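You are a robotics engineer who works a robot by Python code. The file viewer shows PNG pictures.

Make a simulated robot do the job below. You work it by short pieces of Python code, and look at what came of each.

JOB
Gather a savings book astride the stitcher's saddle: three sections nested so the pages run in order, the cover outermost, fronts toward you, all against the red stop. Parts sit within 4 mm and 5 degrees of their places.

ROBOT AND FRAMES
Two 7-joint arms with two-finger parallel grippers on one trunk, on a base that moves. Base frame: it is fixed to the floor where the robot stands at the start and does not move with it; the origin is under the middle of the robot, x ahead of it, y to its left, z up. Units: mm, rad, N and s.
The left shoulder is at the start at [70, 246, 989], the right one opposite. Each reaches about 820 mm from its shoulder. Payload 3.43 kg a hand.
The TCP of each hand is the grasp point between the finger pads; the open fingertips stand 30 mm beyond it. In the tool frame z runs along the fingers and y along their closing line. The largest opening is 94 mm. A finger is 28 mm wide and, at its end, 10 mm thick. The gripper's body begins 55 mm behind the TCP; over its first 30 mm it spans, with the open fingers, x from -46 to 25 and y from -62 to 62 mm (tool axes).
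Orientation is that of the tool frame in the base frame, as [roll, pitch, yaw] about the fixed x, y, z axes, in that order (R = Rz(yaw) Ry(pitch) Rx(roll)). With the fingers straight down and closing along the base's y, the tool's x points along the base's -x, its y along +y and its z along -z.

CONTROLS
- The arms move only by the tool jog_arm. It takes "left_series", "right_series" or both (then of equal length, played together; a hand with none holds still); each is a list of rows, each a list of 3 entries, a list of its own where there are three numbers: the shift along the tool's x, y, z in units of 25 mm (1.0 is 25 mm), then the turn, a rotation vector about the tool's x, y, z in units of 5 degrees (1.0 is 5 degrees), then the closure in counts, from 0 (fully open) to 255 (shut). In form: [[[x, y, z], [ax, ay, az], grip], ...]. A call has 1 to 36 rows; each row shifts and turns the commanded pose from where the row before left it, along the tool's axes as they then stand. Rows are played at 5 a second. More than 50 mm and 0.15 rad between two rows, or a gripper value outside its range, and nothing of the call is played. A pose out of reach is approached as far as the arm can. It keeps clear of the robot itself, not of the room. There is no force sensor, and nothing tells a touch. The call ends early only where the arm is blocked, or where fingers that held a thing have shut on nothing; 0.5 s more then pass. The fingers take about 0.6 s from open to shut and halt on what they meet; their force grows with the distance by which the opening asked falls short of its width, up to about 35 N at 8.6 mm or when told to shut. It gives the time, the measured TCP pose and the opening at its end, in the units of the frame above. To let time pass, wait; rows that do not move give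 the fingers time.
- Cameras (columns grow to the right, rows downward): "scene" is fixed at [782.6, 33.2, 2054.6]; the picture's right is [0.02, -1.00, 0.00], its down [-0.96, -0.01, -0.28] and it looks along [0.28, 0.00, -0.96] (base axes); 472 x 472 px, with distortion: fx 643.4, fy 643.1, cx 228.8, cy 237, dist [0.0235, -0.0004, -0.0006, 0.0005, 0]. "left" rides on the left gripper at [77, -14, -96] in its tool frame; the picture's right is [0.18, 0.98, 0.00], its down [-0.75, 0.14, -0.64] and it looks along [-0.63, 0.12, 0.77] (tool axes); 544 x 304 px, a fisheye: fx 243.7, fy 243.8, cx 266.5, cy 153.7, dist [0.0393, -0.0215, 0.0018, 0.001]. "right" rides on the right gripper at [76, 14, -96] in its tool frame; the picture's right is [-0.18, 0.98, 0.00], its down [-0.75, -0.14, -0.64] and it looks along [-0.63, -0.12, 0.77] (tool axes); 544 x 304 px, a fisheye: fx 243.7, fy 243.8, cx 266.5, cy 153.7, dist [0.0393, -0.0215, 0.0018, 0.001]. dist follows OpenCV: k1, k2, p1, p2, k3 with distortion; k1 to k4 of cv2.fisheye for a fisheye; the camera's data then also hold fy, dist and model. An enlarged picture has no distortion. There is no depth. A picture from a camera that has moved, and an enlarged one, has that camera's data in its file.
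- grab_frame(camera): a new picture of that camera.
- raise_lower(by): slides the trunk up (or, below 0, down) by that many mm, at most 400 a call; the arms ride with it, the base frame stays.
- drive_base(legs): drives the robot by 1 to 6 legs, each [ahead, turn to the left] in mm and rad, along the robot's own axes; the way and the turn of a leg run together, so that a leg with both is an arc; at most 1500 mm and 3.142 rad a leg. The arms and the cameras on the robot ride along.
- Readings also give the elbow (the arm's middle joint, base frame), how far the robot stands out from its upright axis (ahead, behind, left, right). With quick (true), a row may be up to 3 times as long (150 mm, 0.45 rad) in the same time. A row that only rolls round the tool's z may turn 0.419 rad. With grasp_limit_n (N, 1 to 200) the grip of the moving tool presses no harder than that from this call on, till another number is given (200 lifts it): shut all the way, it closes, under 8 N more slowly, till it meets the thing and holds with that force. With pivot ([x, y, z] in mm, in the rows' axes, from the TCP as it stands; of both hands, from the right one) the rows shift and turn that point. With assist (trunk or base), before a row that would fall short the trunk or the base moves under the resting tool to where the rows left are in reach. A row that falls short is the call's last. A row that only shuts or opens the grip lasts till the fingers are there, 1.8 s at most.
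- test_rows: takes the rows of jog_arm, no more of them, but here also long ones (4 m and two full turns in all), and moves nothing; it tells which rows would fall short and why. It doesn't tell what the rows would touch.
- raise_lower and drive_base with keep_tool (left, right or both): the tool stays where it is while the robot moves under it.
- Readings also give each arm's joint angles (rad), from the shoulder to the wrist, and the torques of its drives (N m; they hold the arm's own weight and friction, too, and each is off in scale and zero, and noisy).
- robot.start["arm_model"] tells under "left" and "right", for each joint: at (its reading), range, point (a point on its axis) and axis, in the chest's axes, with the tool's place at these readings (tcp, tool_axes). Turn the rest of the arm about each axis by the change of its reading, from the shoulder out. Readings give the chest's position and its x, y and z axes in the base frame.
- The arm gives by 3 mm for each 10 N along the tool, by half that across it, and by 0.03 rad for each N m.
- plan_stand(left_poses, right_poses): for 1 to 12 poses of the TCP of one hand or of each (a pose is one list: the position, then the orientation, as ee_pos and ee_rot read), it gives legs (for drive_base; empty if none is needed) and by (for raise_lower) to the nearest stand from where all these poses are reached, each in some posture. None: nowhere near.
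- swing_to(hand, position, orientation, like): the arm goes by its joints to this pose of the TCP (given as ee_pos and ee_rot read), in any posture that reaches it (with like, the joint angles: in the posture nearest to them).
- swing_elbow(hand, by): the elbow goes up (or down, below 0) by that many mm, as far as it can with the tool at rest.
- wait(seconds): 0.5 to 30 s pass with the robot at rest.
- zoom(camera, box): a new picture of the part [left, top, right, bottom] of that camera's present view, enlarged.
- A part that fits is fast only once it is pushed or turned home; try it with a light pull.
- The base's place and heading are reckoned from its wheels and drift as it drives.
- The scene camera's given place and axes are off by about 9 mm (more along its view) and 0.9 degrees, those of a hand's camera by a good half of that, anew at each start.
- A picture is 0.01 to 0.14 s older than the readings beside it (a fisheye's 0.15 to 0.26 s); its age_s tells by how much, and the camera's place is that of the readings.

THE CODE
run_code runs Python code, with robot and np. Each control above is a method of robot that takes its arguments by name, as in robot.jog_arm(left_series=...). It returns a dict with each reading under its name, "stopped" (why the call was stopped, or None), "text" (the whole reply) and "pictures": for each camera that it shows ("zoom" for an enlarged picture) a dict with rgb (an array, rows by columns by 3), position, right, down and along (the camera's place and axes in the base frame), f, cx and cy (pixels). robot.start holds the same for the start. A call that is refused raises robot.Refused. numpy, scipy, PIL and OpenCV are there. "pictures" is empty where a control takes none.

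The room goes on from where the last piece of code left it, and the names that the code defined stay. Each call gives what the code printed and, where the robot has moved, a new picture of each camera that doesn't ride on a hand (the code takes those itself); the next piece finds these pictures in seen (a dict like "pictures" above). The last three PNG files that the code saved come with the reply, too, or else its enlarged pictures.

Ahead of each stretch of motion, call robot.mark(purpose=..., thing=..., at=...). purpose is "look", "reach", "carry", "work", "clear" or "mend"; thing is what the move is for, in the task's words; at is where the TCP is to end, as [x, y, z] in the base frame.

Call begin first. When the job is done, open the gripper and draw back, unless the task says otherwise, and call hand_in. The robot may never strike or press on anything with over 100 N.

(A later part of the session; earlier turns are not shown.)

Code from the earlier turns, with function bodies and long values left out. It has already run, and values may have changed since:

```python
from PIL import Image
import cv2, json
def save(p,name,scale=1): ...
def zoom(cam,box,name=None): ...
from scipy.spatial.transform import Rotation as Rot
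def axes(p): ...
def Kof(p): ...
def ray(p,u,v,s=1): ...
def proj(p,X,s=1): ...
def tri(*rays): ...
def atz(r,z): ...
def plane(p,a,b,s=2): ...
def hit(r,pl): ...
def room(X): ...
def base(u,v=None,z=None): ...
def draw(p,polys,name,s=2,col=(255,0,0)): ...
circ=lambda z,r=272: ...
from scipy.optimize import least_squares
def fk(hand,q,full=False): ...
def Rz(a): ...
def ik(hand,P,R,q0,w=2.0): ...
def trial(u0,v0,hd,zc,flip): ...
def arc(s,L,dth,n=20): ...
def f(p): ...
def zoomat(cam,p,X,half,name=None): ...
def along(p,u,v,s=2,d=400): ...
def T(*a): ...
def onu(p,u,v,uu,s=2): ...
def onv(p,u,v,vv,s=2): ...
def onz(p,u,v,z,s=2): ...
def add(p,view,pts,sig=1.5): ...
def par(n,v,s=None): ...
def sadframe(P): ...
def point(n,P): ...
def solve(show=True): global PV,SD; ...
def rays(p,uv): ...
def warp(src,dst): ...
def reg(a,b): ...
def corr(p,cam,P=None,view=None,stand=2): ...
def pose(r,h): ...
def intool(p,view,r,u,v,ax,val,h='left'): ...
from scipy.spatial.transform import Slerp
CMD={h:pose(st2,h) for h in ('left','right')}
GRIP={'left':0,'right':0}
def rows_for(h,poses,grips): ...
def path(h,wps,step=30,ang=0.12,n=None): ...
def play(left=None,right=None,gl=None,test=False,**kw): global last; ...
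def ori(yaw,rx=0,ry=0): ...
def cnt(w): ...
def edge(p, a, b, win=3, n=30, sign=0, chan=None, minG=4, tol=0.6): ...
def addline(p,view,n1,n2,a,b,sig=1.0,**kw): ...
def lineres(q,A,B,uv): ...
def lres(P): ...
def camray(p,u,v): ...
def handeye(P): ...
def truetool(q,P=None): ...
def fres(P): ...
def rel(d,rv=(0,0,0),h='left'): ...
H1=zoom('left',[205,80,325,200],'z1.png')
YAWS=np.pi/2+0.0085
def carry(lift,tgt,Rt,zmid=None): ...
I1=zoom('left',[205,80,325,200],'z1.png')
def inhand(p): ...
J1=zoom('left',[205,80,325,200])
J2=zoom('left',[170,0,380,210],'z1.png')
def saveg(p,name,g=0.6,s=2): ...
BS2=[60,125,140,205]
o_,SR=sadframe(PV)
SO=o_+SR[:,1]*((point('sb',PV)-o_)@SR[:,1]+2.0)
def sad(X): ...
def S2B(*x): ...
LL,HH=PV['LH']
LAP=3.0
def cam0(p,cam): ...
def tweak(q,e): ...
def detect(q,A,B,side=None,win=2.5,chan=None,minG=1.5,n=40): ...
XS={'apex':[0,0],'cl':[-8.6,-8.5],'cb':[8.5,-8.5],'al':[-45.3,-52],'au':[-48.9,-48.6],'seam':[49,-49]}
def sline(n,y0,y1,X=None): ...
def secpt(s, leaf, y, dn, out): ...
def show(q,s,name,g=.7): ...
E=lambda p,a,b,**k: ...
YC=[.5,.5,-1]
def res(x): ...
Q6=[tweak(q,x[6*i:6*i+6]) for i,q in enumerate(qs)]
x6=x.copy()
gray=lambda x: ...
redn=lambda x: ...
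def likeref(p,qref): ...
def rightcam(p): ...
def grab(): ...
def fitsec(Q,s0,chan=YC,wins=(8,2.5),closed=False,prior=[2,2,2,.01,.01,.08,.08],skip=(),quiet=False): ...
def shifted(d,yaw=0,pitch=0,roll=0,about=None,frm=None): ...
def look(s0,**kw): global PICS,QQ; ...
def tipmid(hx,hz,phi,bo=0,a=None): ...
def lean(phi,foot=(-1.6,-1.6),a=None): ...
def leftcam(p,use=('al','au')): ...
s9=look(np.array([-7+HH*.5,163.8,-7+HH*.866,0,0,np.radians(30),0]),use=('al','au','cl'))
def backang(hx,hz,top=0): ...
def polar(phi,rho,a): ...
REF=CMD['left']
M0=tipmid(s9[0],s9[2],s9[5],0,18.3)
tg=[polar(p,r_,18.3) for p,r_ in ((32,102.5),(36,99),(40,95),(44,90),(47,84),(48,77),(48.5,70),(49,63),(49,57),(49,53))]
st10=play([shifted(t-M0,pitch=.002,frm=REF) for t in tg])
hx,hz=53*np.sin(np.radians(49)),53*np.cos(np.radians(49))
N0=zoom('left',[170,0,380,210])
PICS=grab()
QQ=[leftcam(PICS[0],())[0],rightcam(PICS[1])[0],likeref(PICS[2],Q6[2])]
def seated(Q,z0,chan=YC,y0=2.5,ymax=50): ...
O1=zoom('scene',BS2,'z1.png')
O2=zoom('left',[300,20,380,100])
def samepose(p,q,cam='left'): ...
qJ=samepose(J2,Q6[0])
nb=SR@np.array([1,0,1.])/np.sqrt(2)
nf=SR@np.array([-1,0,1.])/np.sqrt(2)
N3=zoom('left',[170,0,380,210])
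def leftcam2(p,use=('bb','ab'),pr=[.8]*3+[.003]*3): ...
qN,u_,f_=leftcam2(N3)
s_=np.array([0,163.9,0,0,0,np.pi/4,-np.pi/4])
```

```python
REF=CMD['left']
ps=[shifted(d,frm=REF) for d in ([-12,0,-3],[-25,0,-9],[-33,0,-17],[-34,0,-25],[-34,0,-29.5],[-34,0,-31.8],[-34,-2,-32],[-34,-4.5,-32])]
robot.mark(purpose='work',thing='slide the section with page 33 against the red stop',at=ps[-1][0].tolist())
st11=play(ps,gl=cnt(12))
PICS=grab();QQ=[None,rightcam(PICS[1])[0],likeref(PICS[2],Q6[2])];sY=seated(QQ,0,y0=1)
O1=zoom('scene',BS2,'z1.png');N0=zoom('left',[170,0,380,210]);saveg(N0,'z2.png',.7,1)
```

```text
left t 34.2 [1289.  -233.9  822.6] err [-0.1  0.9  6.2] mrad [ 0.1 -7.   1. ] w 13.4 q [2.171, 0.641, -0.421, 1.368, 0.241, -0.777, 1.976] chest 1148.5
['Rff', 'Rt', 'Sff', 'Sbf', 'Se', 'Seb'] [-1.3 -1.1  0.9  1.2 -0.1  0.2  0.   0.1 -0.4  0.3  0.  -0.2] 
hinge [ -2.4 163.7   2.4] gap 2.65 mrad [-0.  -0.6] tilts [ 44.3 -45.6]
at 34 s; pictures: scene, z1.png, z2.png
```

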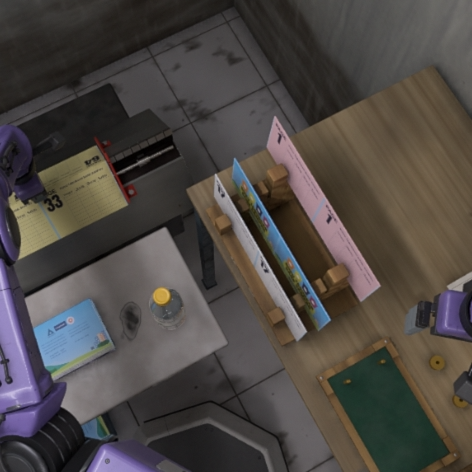

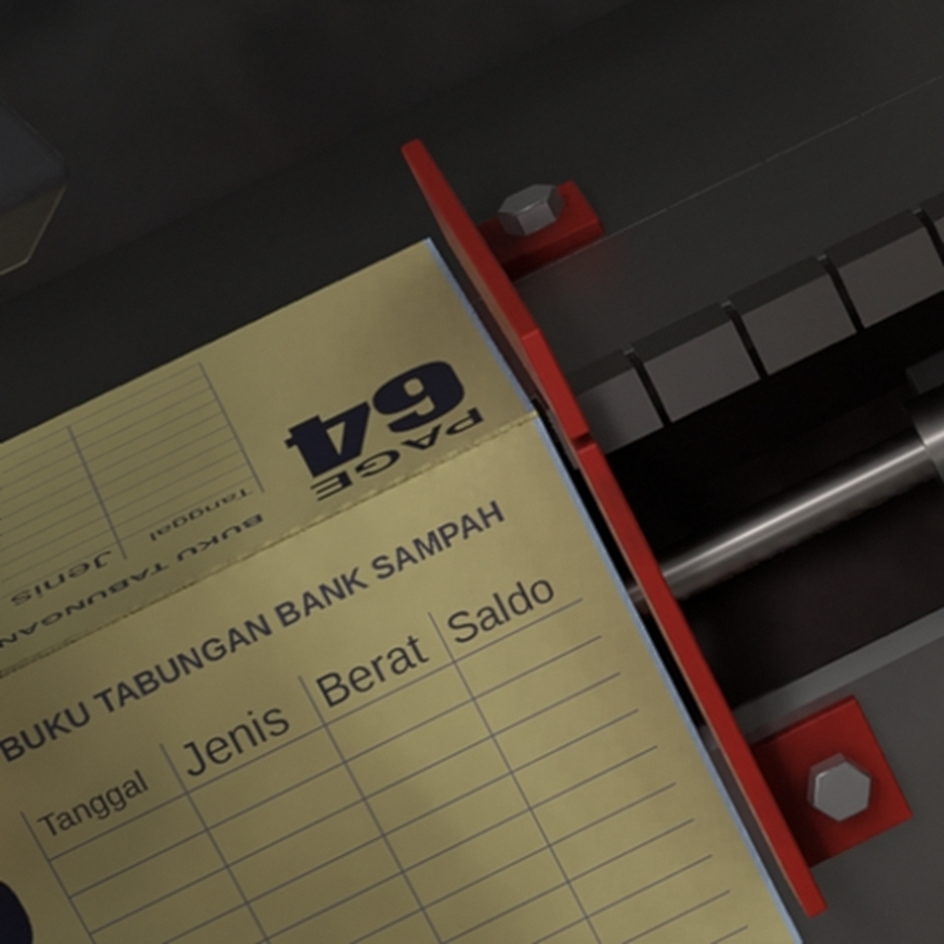

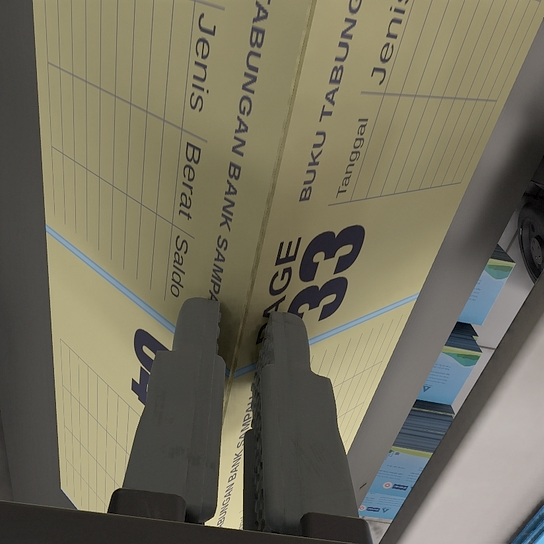

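```python
print(st11['text'])
q=tweak(cam0(N0,'left'),x6[:6]+[1.2,0,0,0,0,0]);print('by reading',sad(truetool(q)[0]))
# register this picture with the earlier one on the two leaves
sift=cv2.SIFT_create(contrastThreshold=.01)
def onroof(q,uv,top=1.41):
    o=sad(q['position']);d=rays(q,uv)@SR;t=np.maximum((top-o[0]-o[2])/(d[:,0]+d[:,2]),(top+o[0]-o[2])/(d[:,2]-d[:,0]));return o+d*t[:,None]
def regroof(qa,qb,top=1.41,its=3):
    g=lambda p:cv2.cvtColor(p,cv2.COLOR_RGB2GRAY)
    grid=np.stack(np.meshgrid(np.arange(544),np.arange(544)),-1).reshape(-1,2)
    for it in range(its):
        X=onroof(qb,grid,top);m=proj(qa,X@SR.T+SO).reshape(544,544,2).astype(np.float32)
        wa=cv2.remap(g(qa['rgb']),m[...,0],m[...,1],cv2.INTER_CUBIC);gb=g(qb['rgb'])
        nrm=lambda a:np.clip(128+200*(a/(cv2.GaussianBlur(a.astype(float),(0,0),8)+3)-1),0,255).astype(np.uint8)
        fing=lambda u,v:(v>285)&(u>130)&(u<350)
        ok=((np.abs(X[:,0])<76)&(X[:,1]<320)&~fing(grid[:,0],grid[:,1])).reshape(544,544)&~fing(m[...,0],m[...,1])&(m.min(2)>12)&(m.max(2)<490)
        p0=cv2.goodFeaturesToTrack(nrm(wa),200,.05,8,mask=ok.astype(np.uint8))
        p1,st,_=cv2.calcOpticalFlowPyrLK(nrm(wa),nrm(gb),p0,None,winSize=(21,21),maxLevel=3 if it==0 else 1)
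        k=st[:,0]==1;XX=onroof(qb,p0[k,0],top)@SR.T+SO
        r_=least_squares(lambda e:(proj(tweak(qb,e),XX)-p1[k,0]).ravel(),np.zeros(6),loss='cauchy',f_scale=1,x_scale='jac');qb=tweak(qb,r_.x)
    return qb,np.median(np.abs(r_.fun)),k.sum()
qP,e_,n_=regroof(qN,q);print(e_,n_,'by picture',sad(truetool(qP)[0]))
O3=zoom('left',[235,100,305,170]);saveg(O3,'z1.png',.55)
```

```text
time: 34.2
left_ee_pos: [1237.6, 429.6, 822.6]
left_ee_rot: [-3.133, 0.0, -1.046]
left_width: 13.4
left_joint angles: [2.171, 0.641, -0.421, 1.368, 0.241, -0.777, 1.976]
left_joint torques: [11.32, -5.95, 1.87, -3.15, 0.15, 0.41, 0.02]
left_elbow: [1016.6, 355.7, 1253.2]
right_ee_pos: [923.0, -257.8, 1199.9]
right_ee_rot: [-3.137, 0.0, 2.972]
right_width: 93.8
right_joint angles: [2.7, 0.536, 0.824, 1.665, 1.859, 1.88, 2.995]
right_joint torques: [12.66, -1.88, 5.37, -5.48, 0.05, 0.02, -0.14]
right_elbow: [599.4, -335.0, 1378.0]
left joints allow a turn about the tool's z of: [5.76, -1.396]
trunk travel left (down, up): [-729.0, 111.0]
robot x, y, heading: [585.6, 89.9, -0.458]
stands out: [533.0, 272.0, 651.0, 456.0]
chest position: [583.8, 91.7, 1148.5]
chest axes: [[0.8969, -0.4423, 0.001], [0.4423, 0.8969, 0.0006], [-0.0012, -0.0001, 1.0]]
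by reading [ -0.3 151.9  26.3]
0.18810710496543948 155 by picture [ -0.9 152.8  27.8]
at 34 s; pictures: z1.png
```

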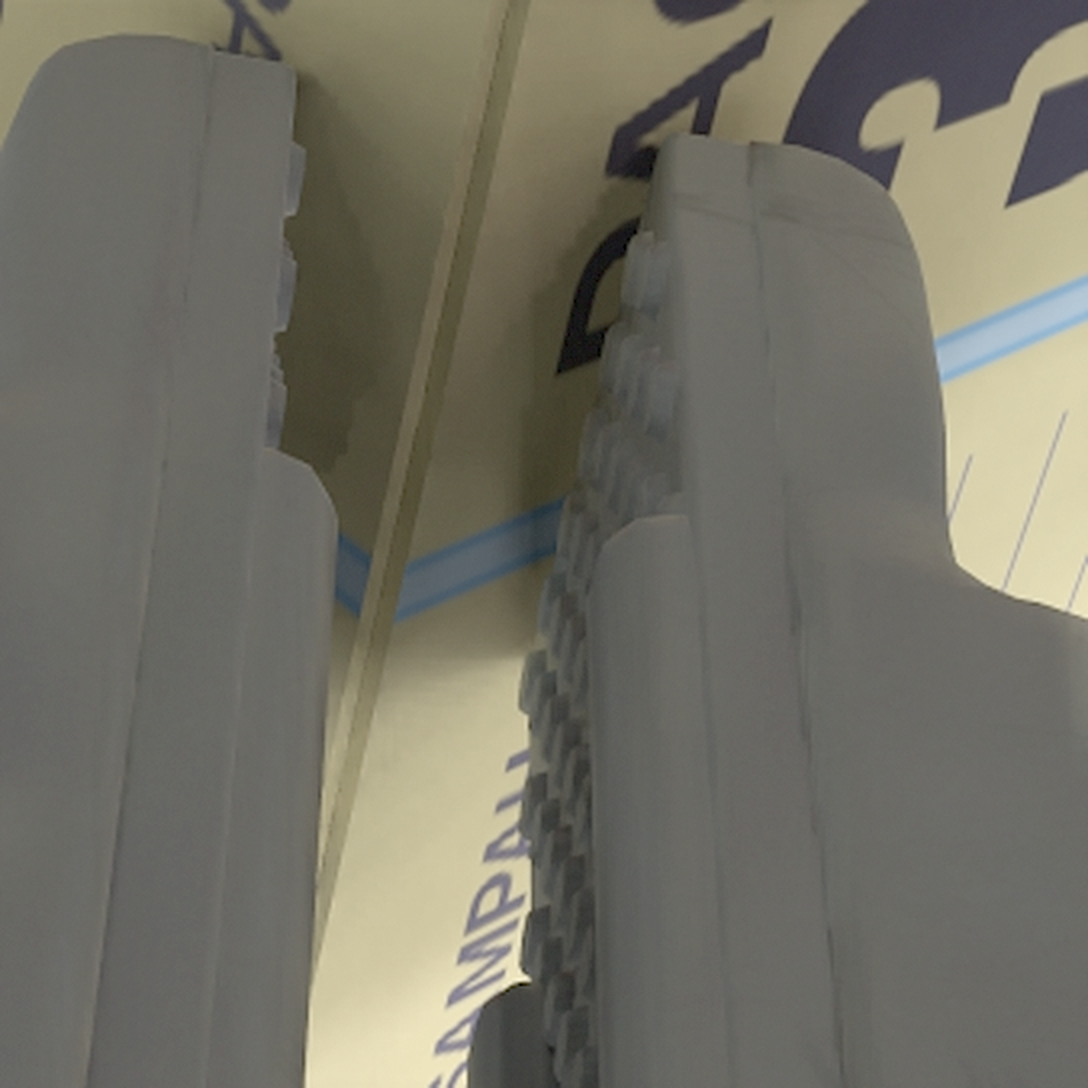

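```python
ps=[shifted(d,frm=REF) for d in ([-34,-5.5,-29.5],[-34,-7,-29],[-34,-8.5,-29])]
st12=play(ps)
PICS=grab();QQ=[None,rightcam(PICS[1])[0],likeref(PICS[2],Q6[2])];sY=seated(QQ,0,y0=1)
N4=zoom('left',[170,0,380,210]);q=tweak(cam0(N4,'left'),x6[:6]+[1.2,0,0,0,0,0]);qP2,e_,n_=regroof(qN,q);print(e_,n_,'by picture, relative to the section',sad(truetool(qP2)[0]),st12['left_joint torques'])
O1=zoom('scene',BS2);save(O1,'z1.png')
```

```text
left t 35.1 [1289.5 -236.9  822.1] err [0.4 1.9 2.7] mrad [ 1. -2.  1.] w 13.1 q [2.173, 0.635, -0.419, 1.37, 0.244, -0.778, 1.981] chest 1148.8
['Rff', 'Rt', 'Sff', 'Sbf', 'Se', 'Seb'] [-1.3 -1.4  1.1  1.2 -0.2  0.3 -0.2  0.3 -0.5  0.4  0.2 -0.4] 
hinge [ -2.6 163.7   2.4] gap 2.67 mrad [-0.  -2.1] tilts [ 44.2 -45.8]
0.21102052066859756 142 by picture, relative to the section [ -0.8 150.   28.2] [12.08, -6.84, 2.09, -3.61, 0.15, 0.22, -0.04]
at 35 s; pictures: scene, z1.png
```

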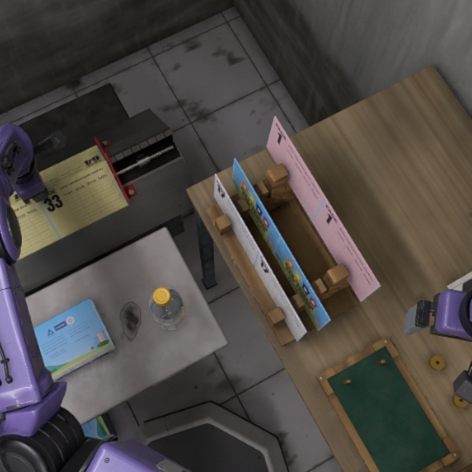

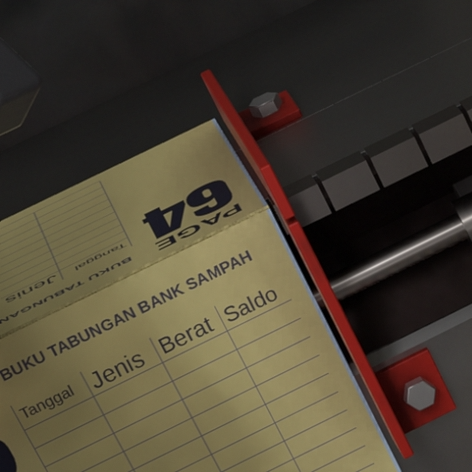

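```python
def back_to_rack(tgt,over):
    P0,R0_=CMD['left'];p0=room(P0);tgt=np.array(tgt,float);sl=Slerp([0,1],Rot.from_matrix([R0_,ori(.018)]))
    def w(s,z):
        x=p0+(tgt-p0)*s;return base(x[0],x[1],z),sl(s).as_matrix()
    return path('left',[w(0,p0[2]+35),w(.1,p0[2]+.5*(over-p0[2])),w(.5,over-5),w(.9,over),w(1,tgt[2])],step=36,ang=.12)
GW=np.array([935.7,-544.5,979.7])
pl_=back_to_rack(GW+[0,0,33],1045)
robot.mark(purpose='reach',thing='section with page 17',at=base(GW).tolist())
print(len(pl_))
st13=play(pl_,gl=cnt(18))
T1=zoom('left',[205,80,325,200],'z1.png');T2=zoom('left',[300,140,410,240],'z2.png');T3=zoom('right',[385,50,465,150],'z3.png')
```

```text
21
left t 39.9 [ 936.4 -543.8 1013.1] err [0.7 0.7 0.4] mrad [-0.7  5.   2.9] w 17.6 q [2.646, -0.037, 0.307, 1.766, 0.143, -1.047, 1.649] chest 1148.5
at 40 s; pictures: scene, z1.png, z2.png, z3.png
```

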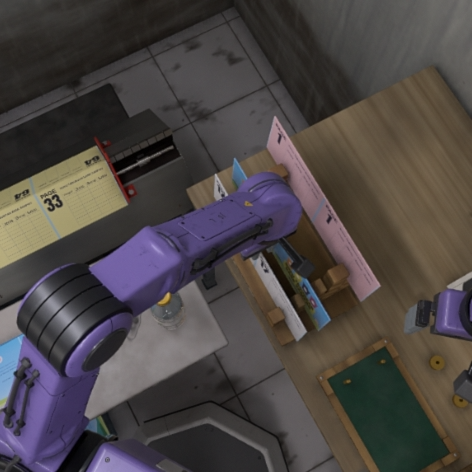

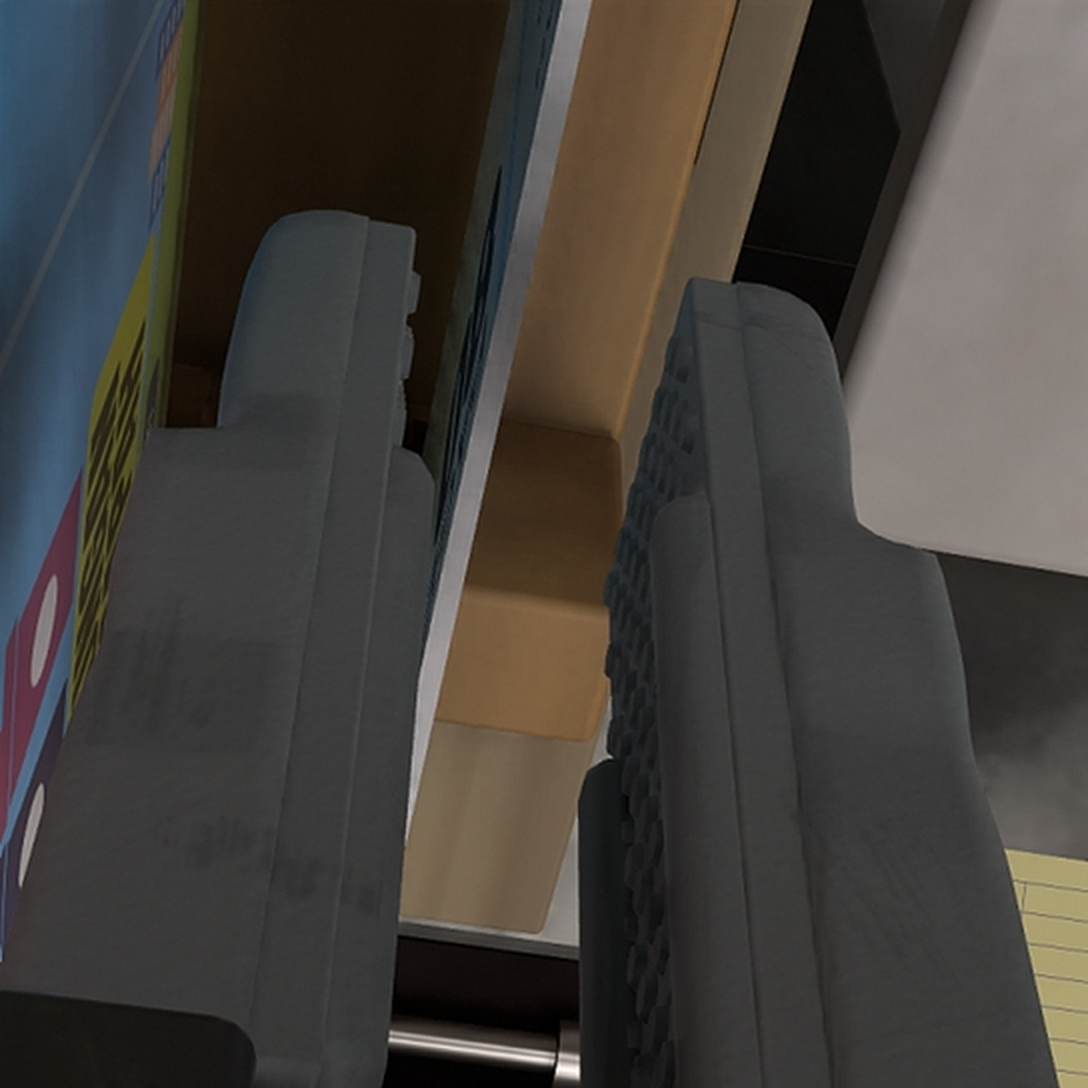

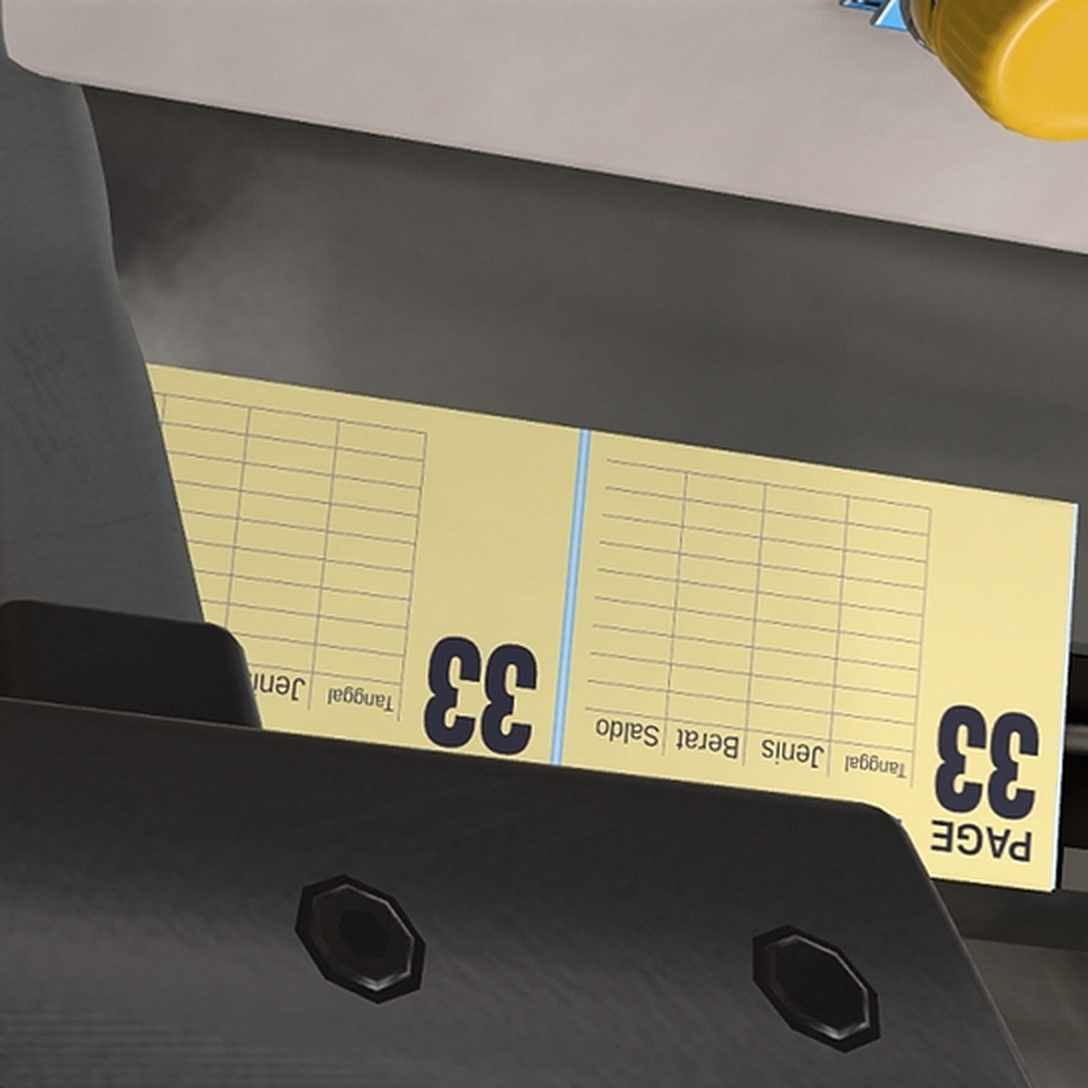

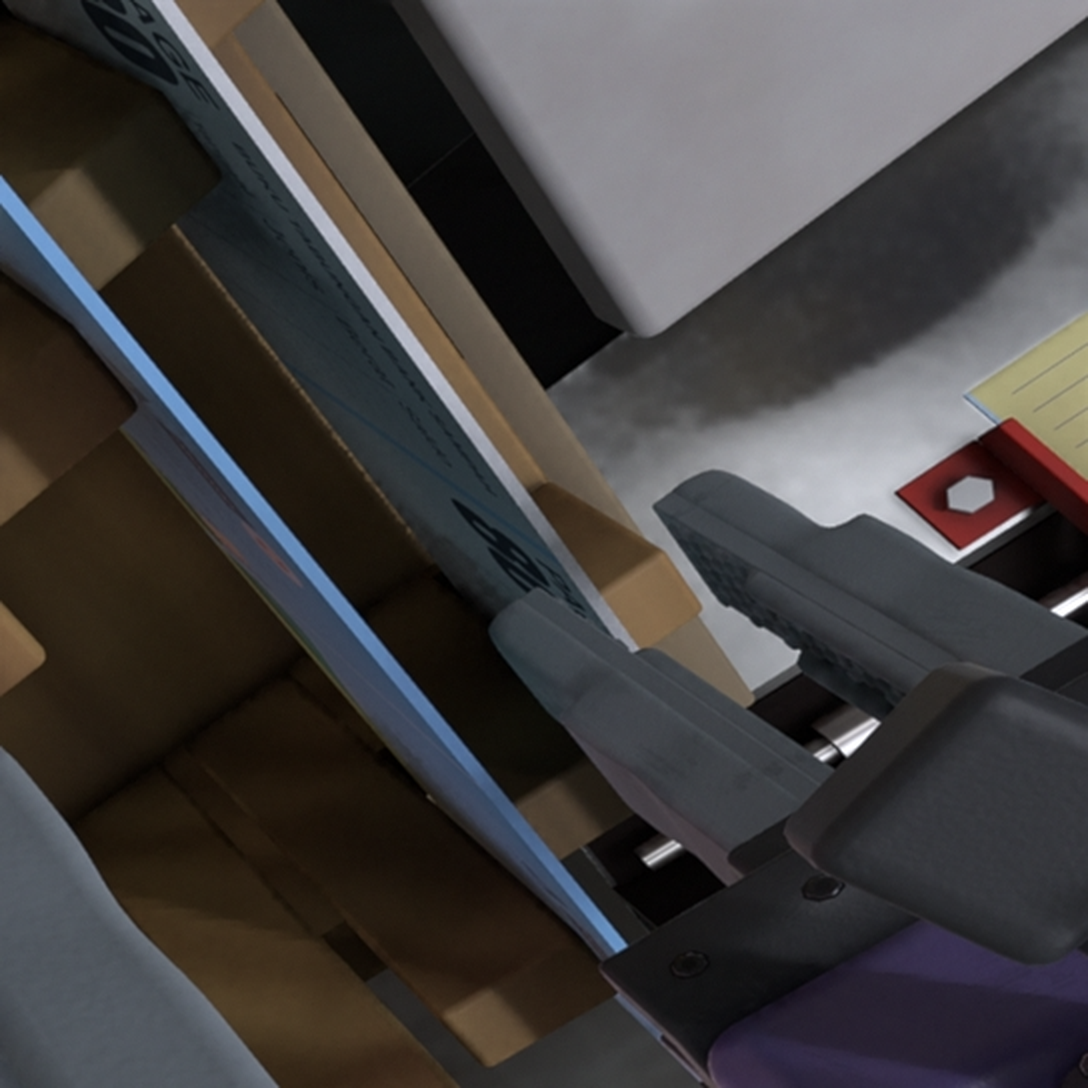

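```python
def carry(lift,tgt,Rt):
    P0,R0_=CMD['left'];p0=room(P0);tgt=np.array(tgt,float);zt=p0[2]+lift
    sl=Slerp([0,1],Rot.from_matrix([R0_,Rt]))
    def w(s,z):
        x=p0+(tgt-p0)*s;return base(x[0],x[1],z),sl(s**1.15).as_matrix()
    return path('left',[w(0,p0[2]+lift*.45),w(0,zt-14),w(.08,zt+4),w(.55,zt),w(.87,tgt[2]+80),w(1,tgt[2]+35),w(1,tgt[2])],step=31,ang=.125)
def pinch(dy,name):
    w1=rel([0,dy,14]);w2=rel([0,dy,33]);robot.mark(purpose='reach',thing=name,at=w2[0].tolist())
    p=path('left',[w1,w2],step=14);return play(p+[w2],gl=[GRIP['left']]*len(p)+[255],grasp_limit_n=4)
st14=pinch(.6,'section with page 17')
U1=zoom('left',[205,80,325,200]);print(inhand(U1));save(U1,'z1.png')
if 0.4<st14['left_width']<2.5:
    robot.mark(purpose='carry',thing='section with page 17',at=S2B(0,160,70).tolist())
    pl_=carry(100,[1281.7,-224.3,925.5],ori(YAWS+.003));print(len(pl_));st15=play(pl_)
    PICS=grab();N5=zoom('left',[170,0,380,210]);saveg(N5,'z1.png',.7);saveg(PICS[1],'z2.png',.8);saveg(PICS[2],'z3.png',.8)
```

```text
left t 42.0 [ 936.8 -544.2  980.8] err [ 1.1 -0.3  1.1] mrad [-1.6  2.   0.9] w 1.3 q [2.583, -0.049, 0.3, 1.782, 0.093, -0.951, 1.635] chest 1148.0
[[665.5, 578.0], [635.0, 543.5], [524.0, 481.8]]
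26
STOPPED time: 43.2
left_ee_pos: [1082.9, -15.3, 1053.7]
left_ee_rot: [-3.139, 0.0, -2.609]
left_width: 1.1
left_joint angles: [2.717, -0.017, 0.321, 1.737, 0.185, -1.169, 1.686]
left_joint torques: [13.51, 3.52, 0.73, -6.99, -0.33, 0.25, -0.06]
left_elbow: [879.9, 200.8, 1400.0]
right_ee_pos: [924.4, -259.2, 1201.0]
right_ee_rot: [-3.137, 0.0, 2.972]
right_width: 93.8
right_joint angles: [2.7, 0.536, 0.824, 1.662, 1.859, 1.883, 2.991]
right_joint torques: [12.65, -1.03, 5.15, -5.35, 0.02, -0.02, -0.11]
right_elbow: [599.4, -335.0, 1378.0]
left joints allow a turn about the tool's z of: [6.283, -1.222]
trunk travel left (down, up): [-728.0, 112.0]
robot x, y, heading: [585.6, 89.9, -0.458]
stands out: [552.0, 272.0, 309.0, 455.0]
chest position: [586.1, 91.4, 1148.0]
chest axes: [[0.8968, -0.4425, 0.0004], [0.4425, 0.8968, 0.0001], [-0.0004, 0.0001, 1.0]]
stopped in row 4 (left hand): the held thing left the tool; the commanded pose is now the measured one
left t 43.2 [ 935.6 -545.4 1053.7] err [-346.1 -321.1  128.2] mrad [   -2.     -2.1 -1563.4] w 1.1 q [2.717, -0.017, 0.321, 1.737, 0.185, -1.169, 1.686] chest 1148.0
at 43 s; pictures: scene, z1.png, z2.png, z3.png
```

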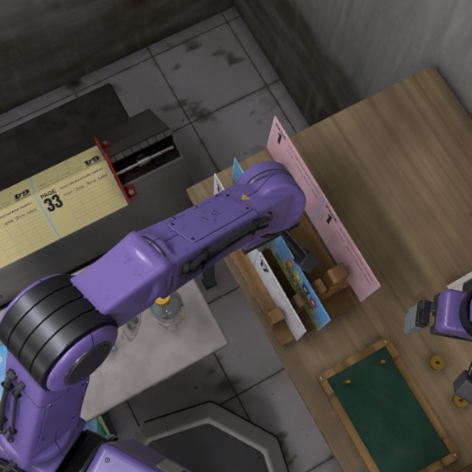

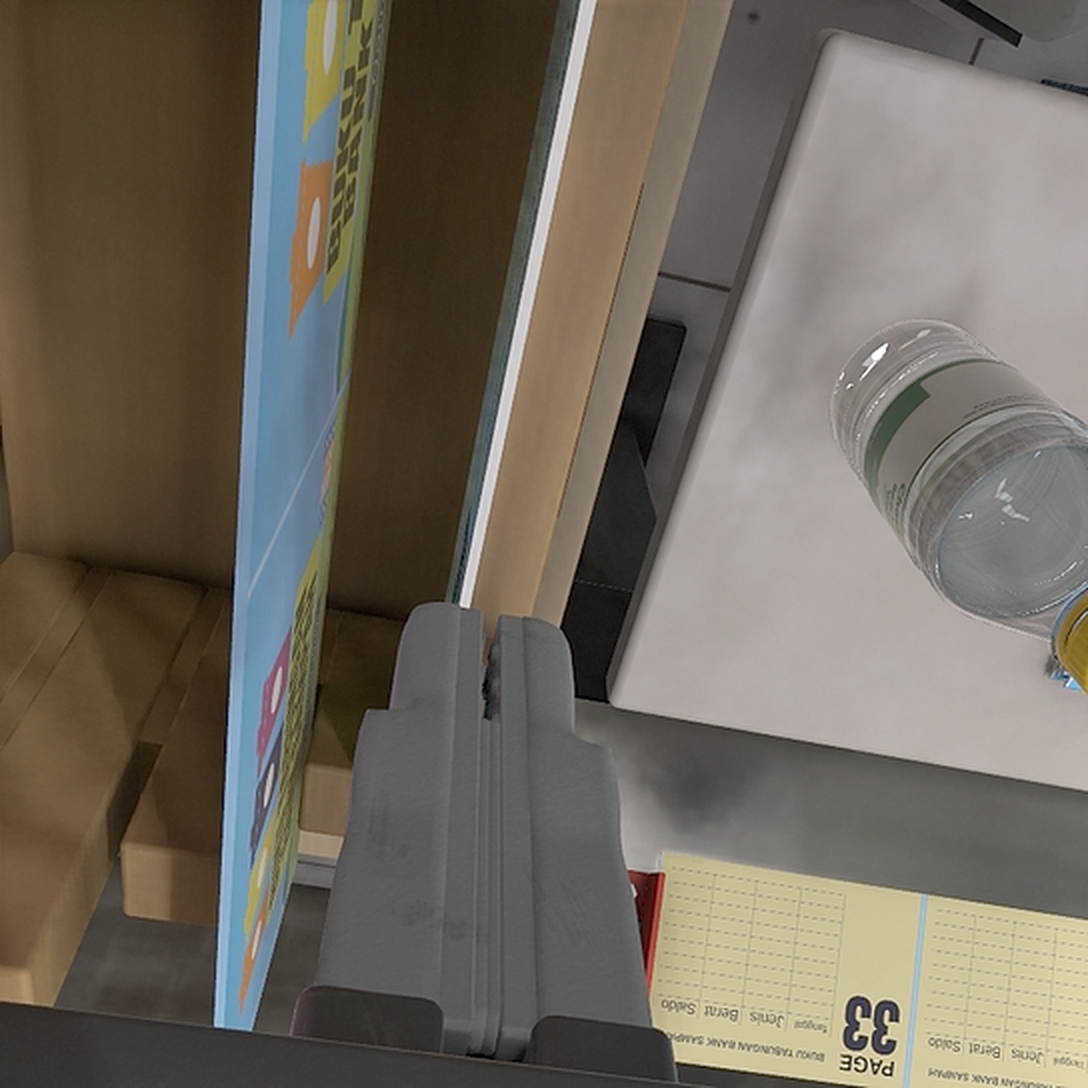

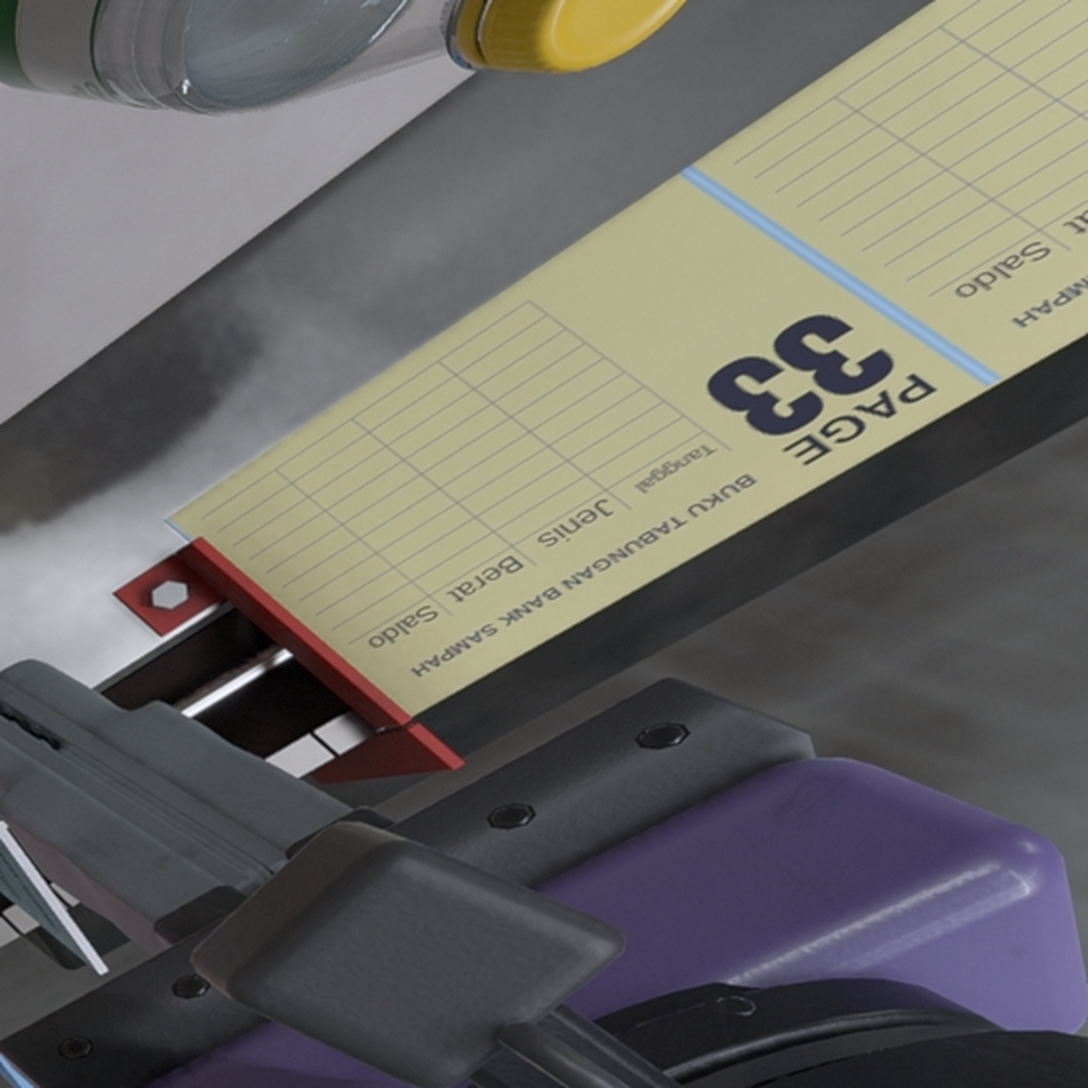

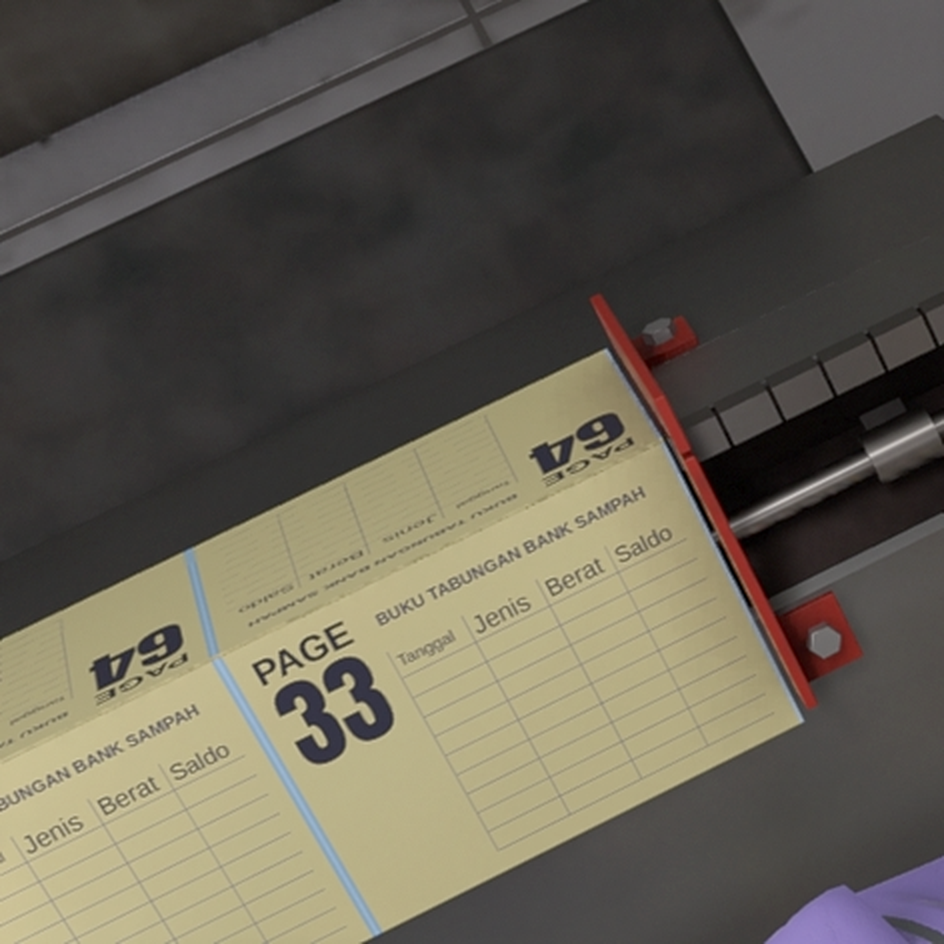

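```python
CMD['left']=pose(st15,'left')
U2=zoom('left',[205,80,325,200])
r=robot.wait(seconds=0.7);print(r['left_width'],r['time'])
U3=zoom('left',[205,80,325,200])
cr=lambda p:cv2.resize((255*(p['rgb'][60:300,210:345]/255.)**.65).astype(np.uint8),None,fx=2.5,fy=2.5,interpolation=cv2.INTER_CUBIC)
Image.fromarray(np.hstack([cr(p) for p in (H1,U1,U2,U3)])).save('z1.png')
for p in (H1,I1,J1,U1,U2,U3):
    print([np.round(np.array(edge(p,a,b,win=4,minG=.5)[0]),1).tolist() for a,b in (((367,305),(347,440)),((805,545),(822,700)))])
U4=zoom('right',[330,5,400,85],'z2.png')
```

```text
1.1 44.0
[[[365.9, 304.8], [344.0, 439.6]], [[805.3, 545.0], [823.7, 683.6]]]
[[[365.8, 304.8], [344.1, 439.6]], [[806.3, 550.3], [820.9, 662.3]]]
[[[366.4, 304.9], [344.6, 439.7]], [[804.9, 545.0], [820.4, 656.9]]]
[[[358.6, 308.5], [344.1, 420.5]], [[801.4, 545.4], [825.8, 650.9]]]
[[[367.1, 305.0], [345.1, 439.7]], [[803.7, 545.1], [818.9, 657.1]]]
[[[367.1, 305.0], [345.1, 439.7]], [[806.5, 561.1], [819.4, 667.8]]]
at 44 s; pictures: scene, z1.png, z2.png
```

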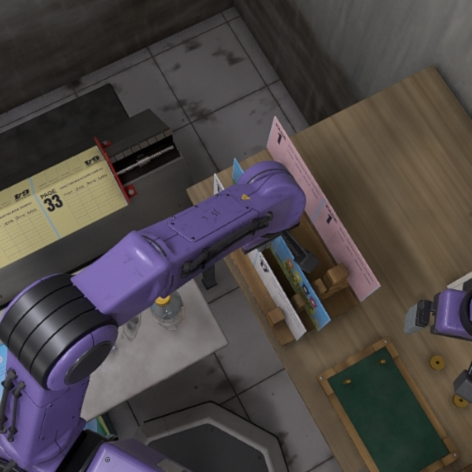

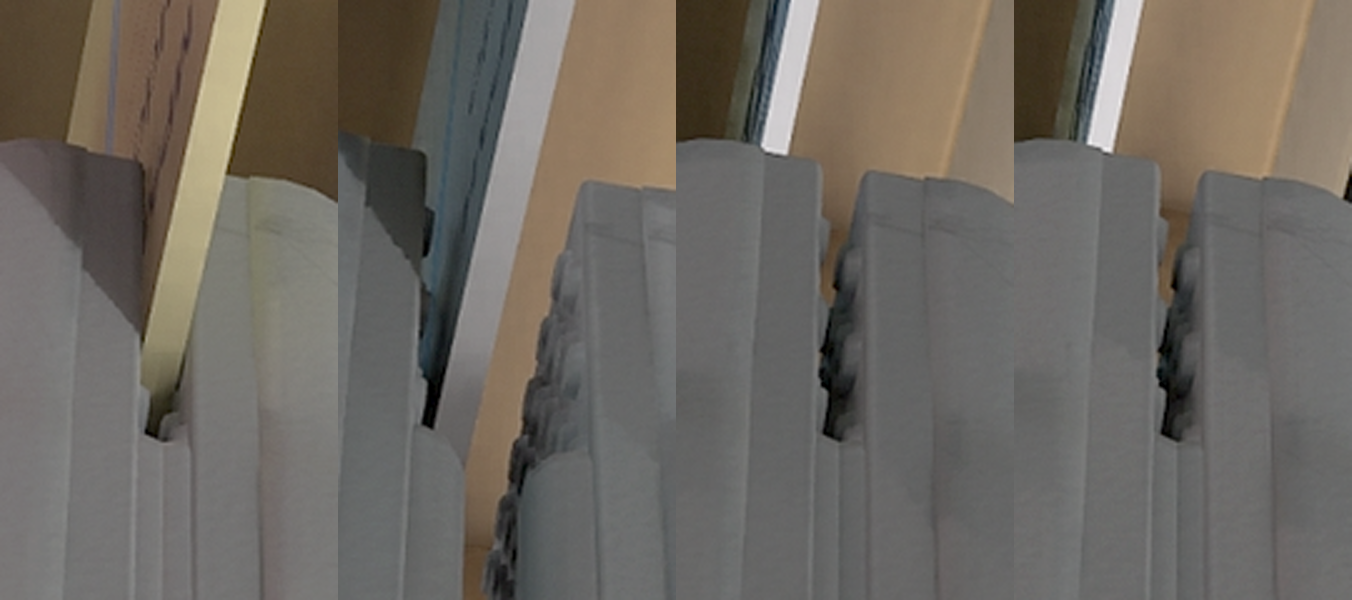

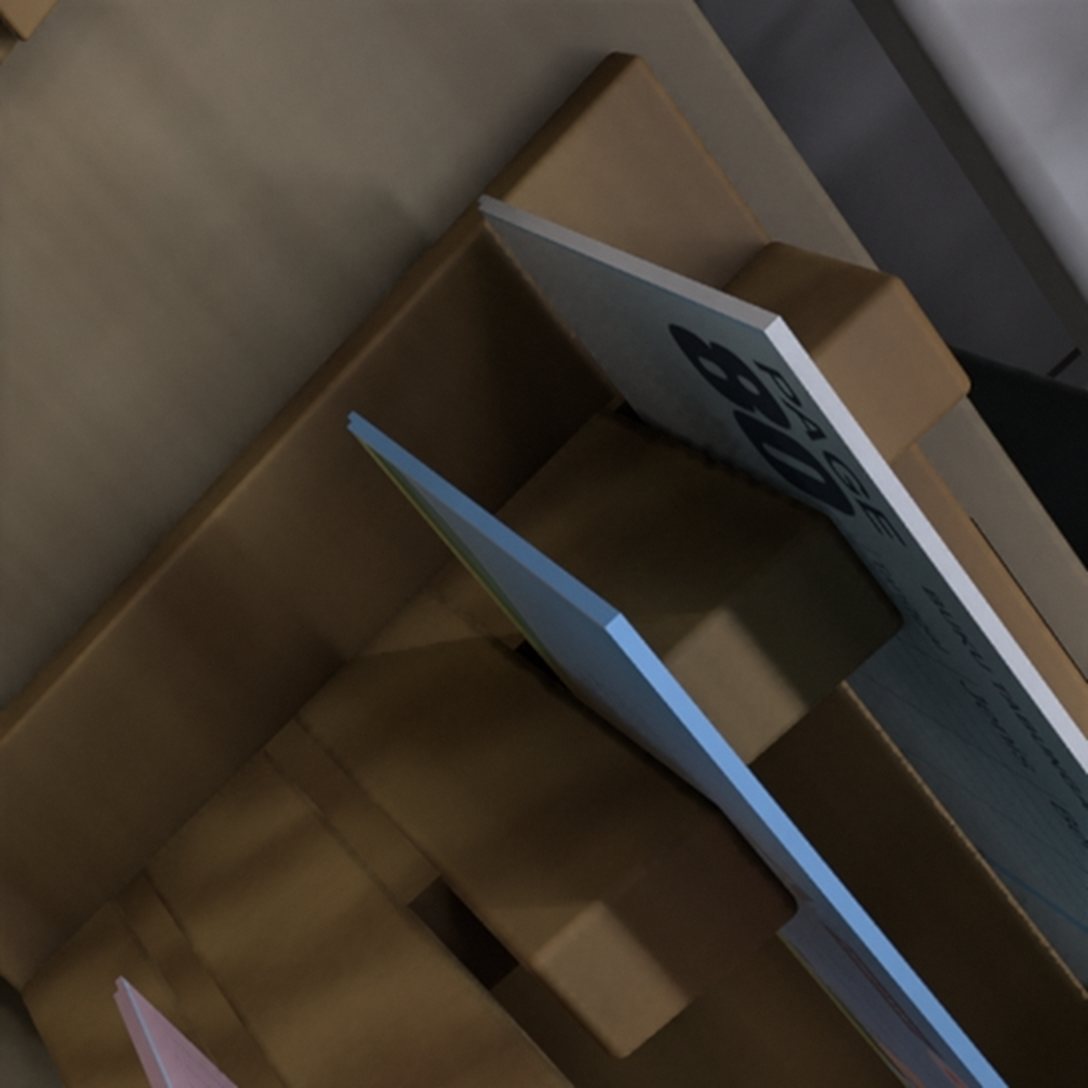

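```python
G2_=np.array([937.0,-541.6,980.0])
robot.mark(purpose='mend',thing='section with page 17',at=base(G2_).tolist())
pl_=path('left',[(base(G2_+[0,0,35]),ori(.018)),(base(G2_),ori(.018))],step=15)
st16=play(pl_,gl=cnt(18))
U5=zoom('left',[205,80,325,200]);saveg(U5,'z1.png',.7)
def topedge(p,win=30):
    out=[]
    for a,b,sg in (((659,8),(570,400),1),((619,8),(534,400),-1)):
        e=edge(p,a,b,win=win,sign=sg)
        (x0,y0),(x1,y1)=e[0];out.append([round(float(x0+(x1-x0)*(y-y0)/(y1-y0)),1) for y in (8,400)])
    return out
print(topedge(H1,10),topedge(U5))
```

```text
left t 45.8 [ 936.6 -540.7  979.7] err [-0.4  0.9 -0.3] mrad [0.6 2.  0.9] w 18.0 q [2.592, -0.061, 0.288, 1.792, 0.115, -0.942, 1.613] chest 1148.0
Traceback (most recent call last):
  File "code42", line 12, in <module>
    print(topedge(H1,10),topedge(U5))
                         ~~~~~~~^^^^
  File "code42", line 10, in topedge
    (x0,y0),(x1,y1)=e[0];out.append([round(float(x0+(x1-x0)*(y-y0)/(y1-y0)),1) for y in (8,400)])
                    ~^^^
TypeError: 'NoneType' object is not subscriptable
at 46 s; pictures: scene, z1.png
```

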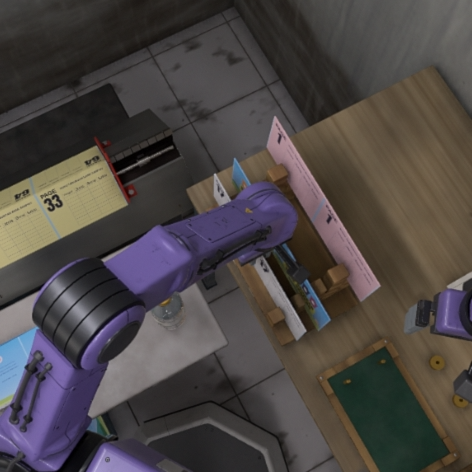

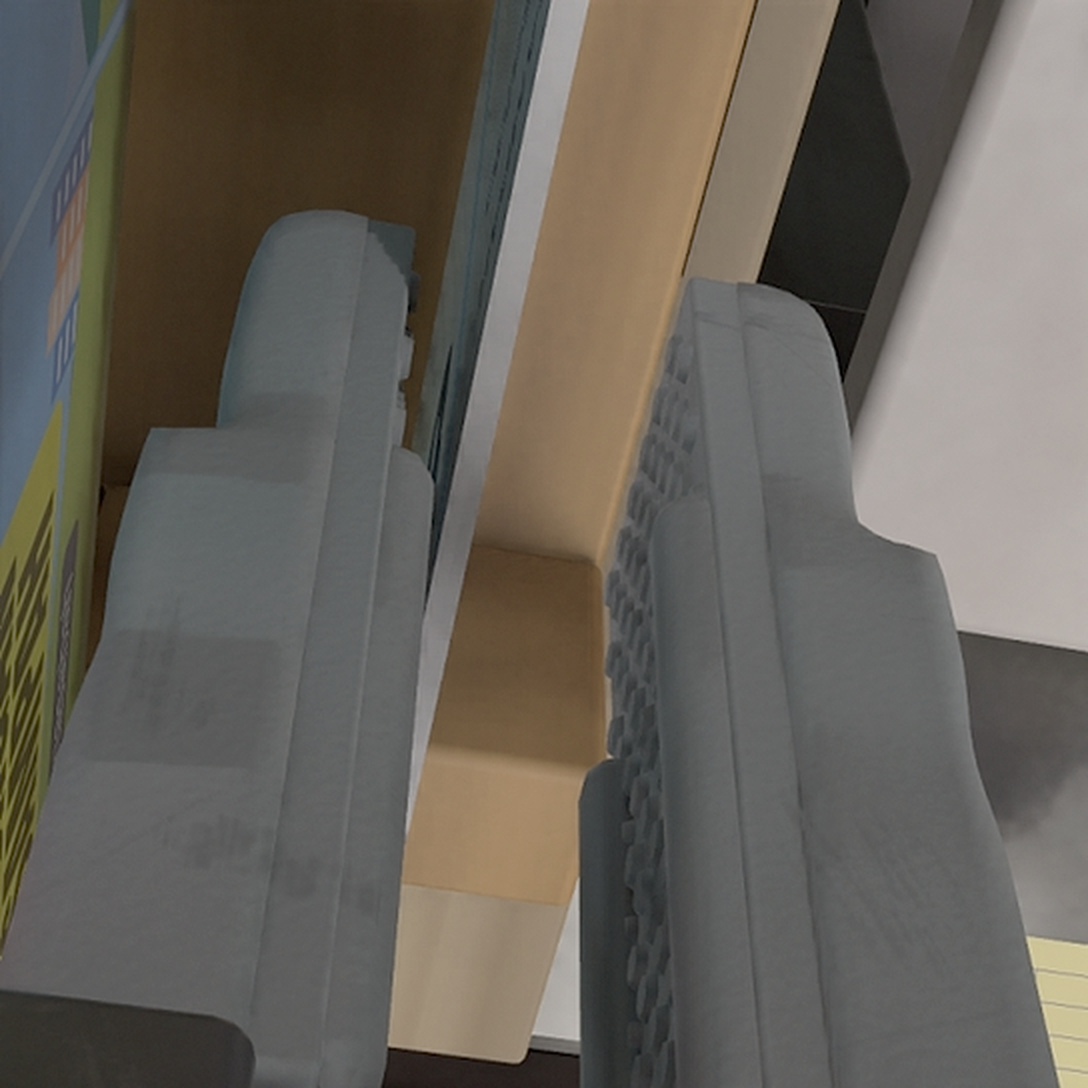

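```python
w=rel([0,-.7,0])
st17=play([w,w,w],gl=[GRIP['left'],255,255],grasp_limit_n=6)
robot.mark(purpose='carry',thing='section with page 17',at=S2B(0,160,70).tolist())
V1=zoom('left',[205,80,325,200]);print(inhand(V1))
pl_=carry(100,[1281.7,-224.3,925.5],ori(YAWS+.003));print(len(pl_))
st18=play(pl_[:2]);V2=zoom('left',[205,80,325,200]);print(inhand(V2))
Image.fromarray(np.hstack([V1['rgb'],V2['rgb']])).save('z1.png')
```

```text
left t 47.1 [ 936.6 -541.1  979.5] err [-0.4  1.2 -0.5] mrad [-1.6  2.   0.9] w 1.1 q [2.59, -0.061, 0.288, 1.791, 0.115, -0.942, 1.613] chest 1148.0
[[662.2, 570.2], [624.0, 536.4], [507.0, 467.8]]
26
left t 48.0 [ 938.5 -541.  1012. ] err [ 1.4  1.3 -1.1] mrad [-1.6  2.   0.9] w 1.1 q [2.656, -0.044, 0.295, 1.778, 0.152, -1.038, 1.632] chest 1148.0
[[659.8, 568.7], [621.5, 535.0], [511.4, 472.1]]
at 48 s; pictures: scene, z1.png
```

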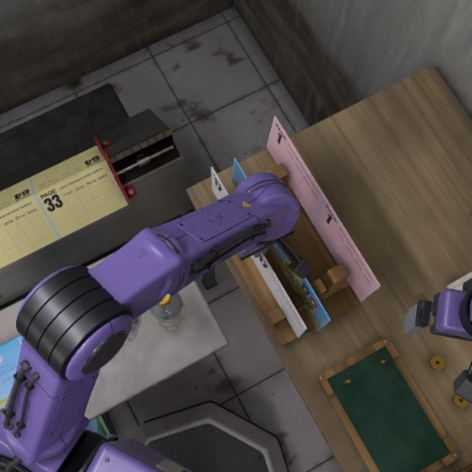

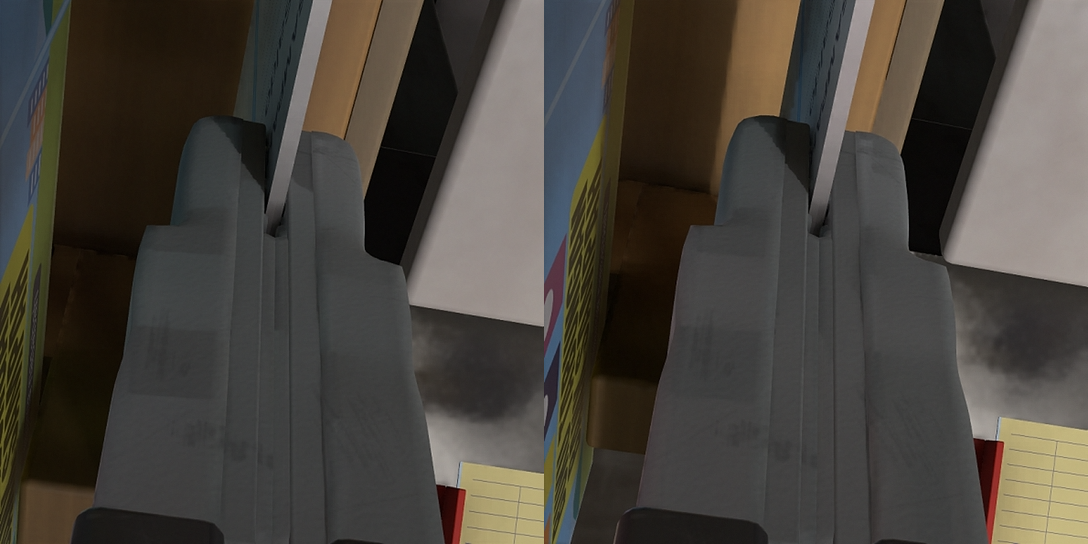

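```python
_play=play
def play(*a,**k):
    r=_play(*a,**k)
    if isinstance(r,dict) and r['stopped']: CMD['left']=pose(r,'left')
    return r
st19=play(pl_[2:])
V3=zoom('left',[205,80,325,200]);print(inhand(V3))
PICS=grab();N5=zoom('left',[170,0,380,210]);saveg(N5,'z1.png',.7);saveg(PICS[1],'z2.png',.8);saveg(PICS[2],'z3.png',.8)
```

```text
left t 53.4 [1283.3 -222.6  926.1] err [1.6 1.7 0.6] mrad [5.  2.7 1.7] w 1.1 q [2.489, 0.543, -0.585, 1.503, 0.239, -0.956, 2.042] chest 1148.1
[[661.9, 569.0], [622.4, 535.3], [511.9, 472.5]]
at 53 s; pictures: scene, z1.png, z2.png, z3.png
```

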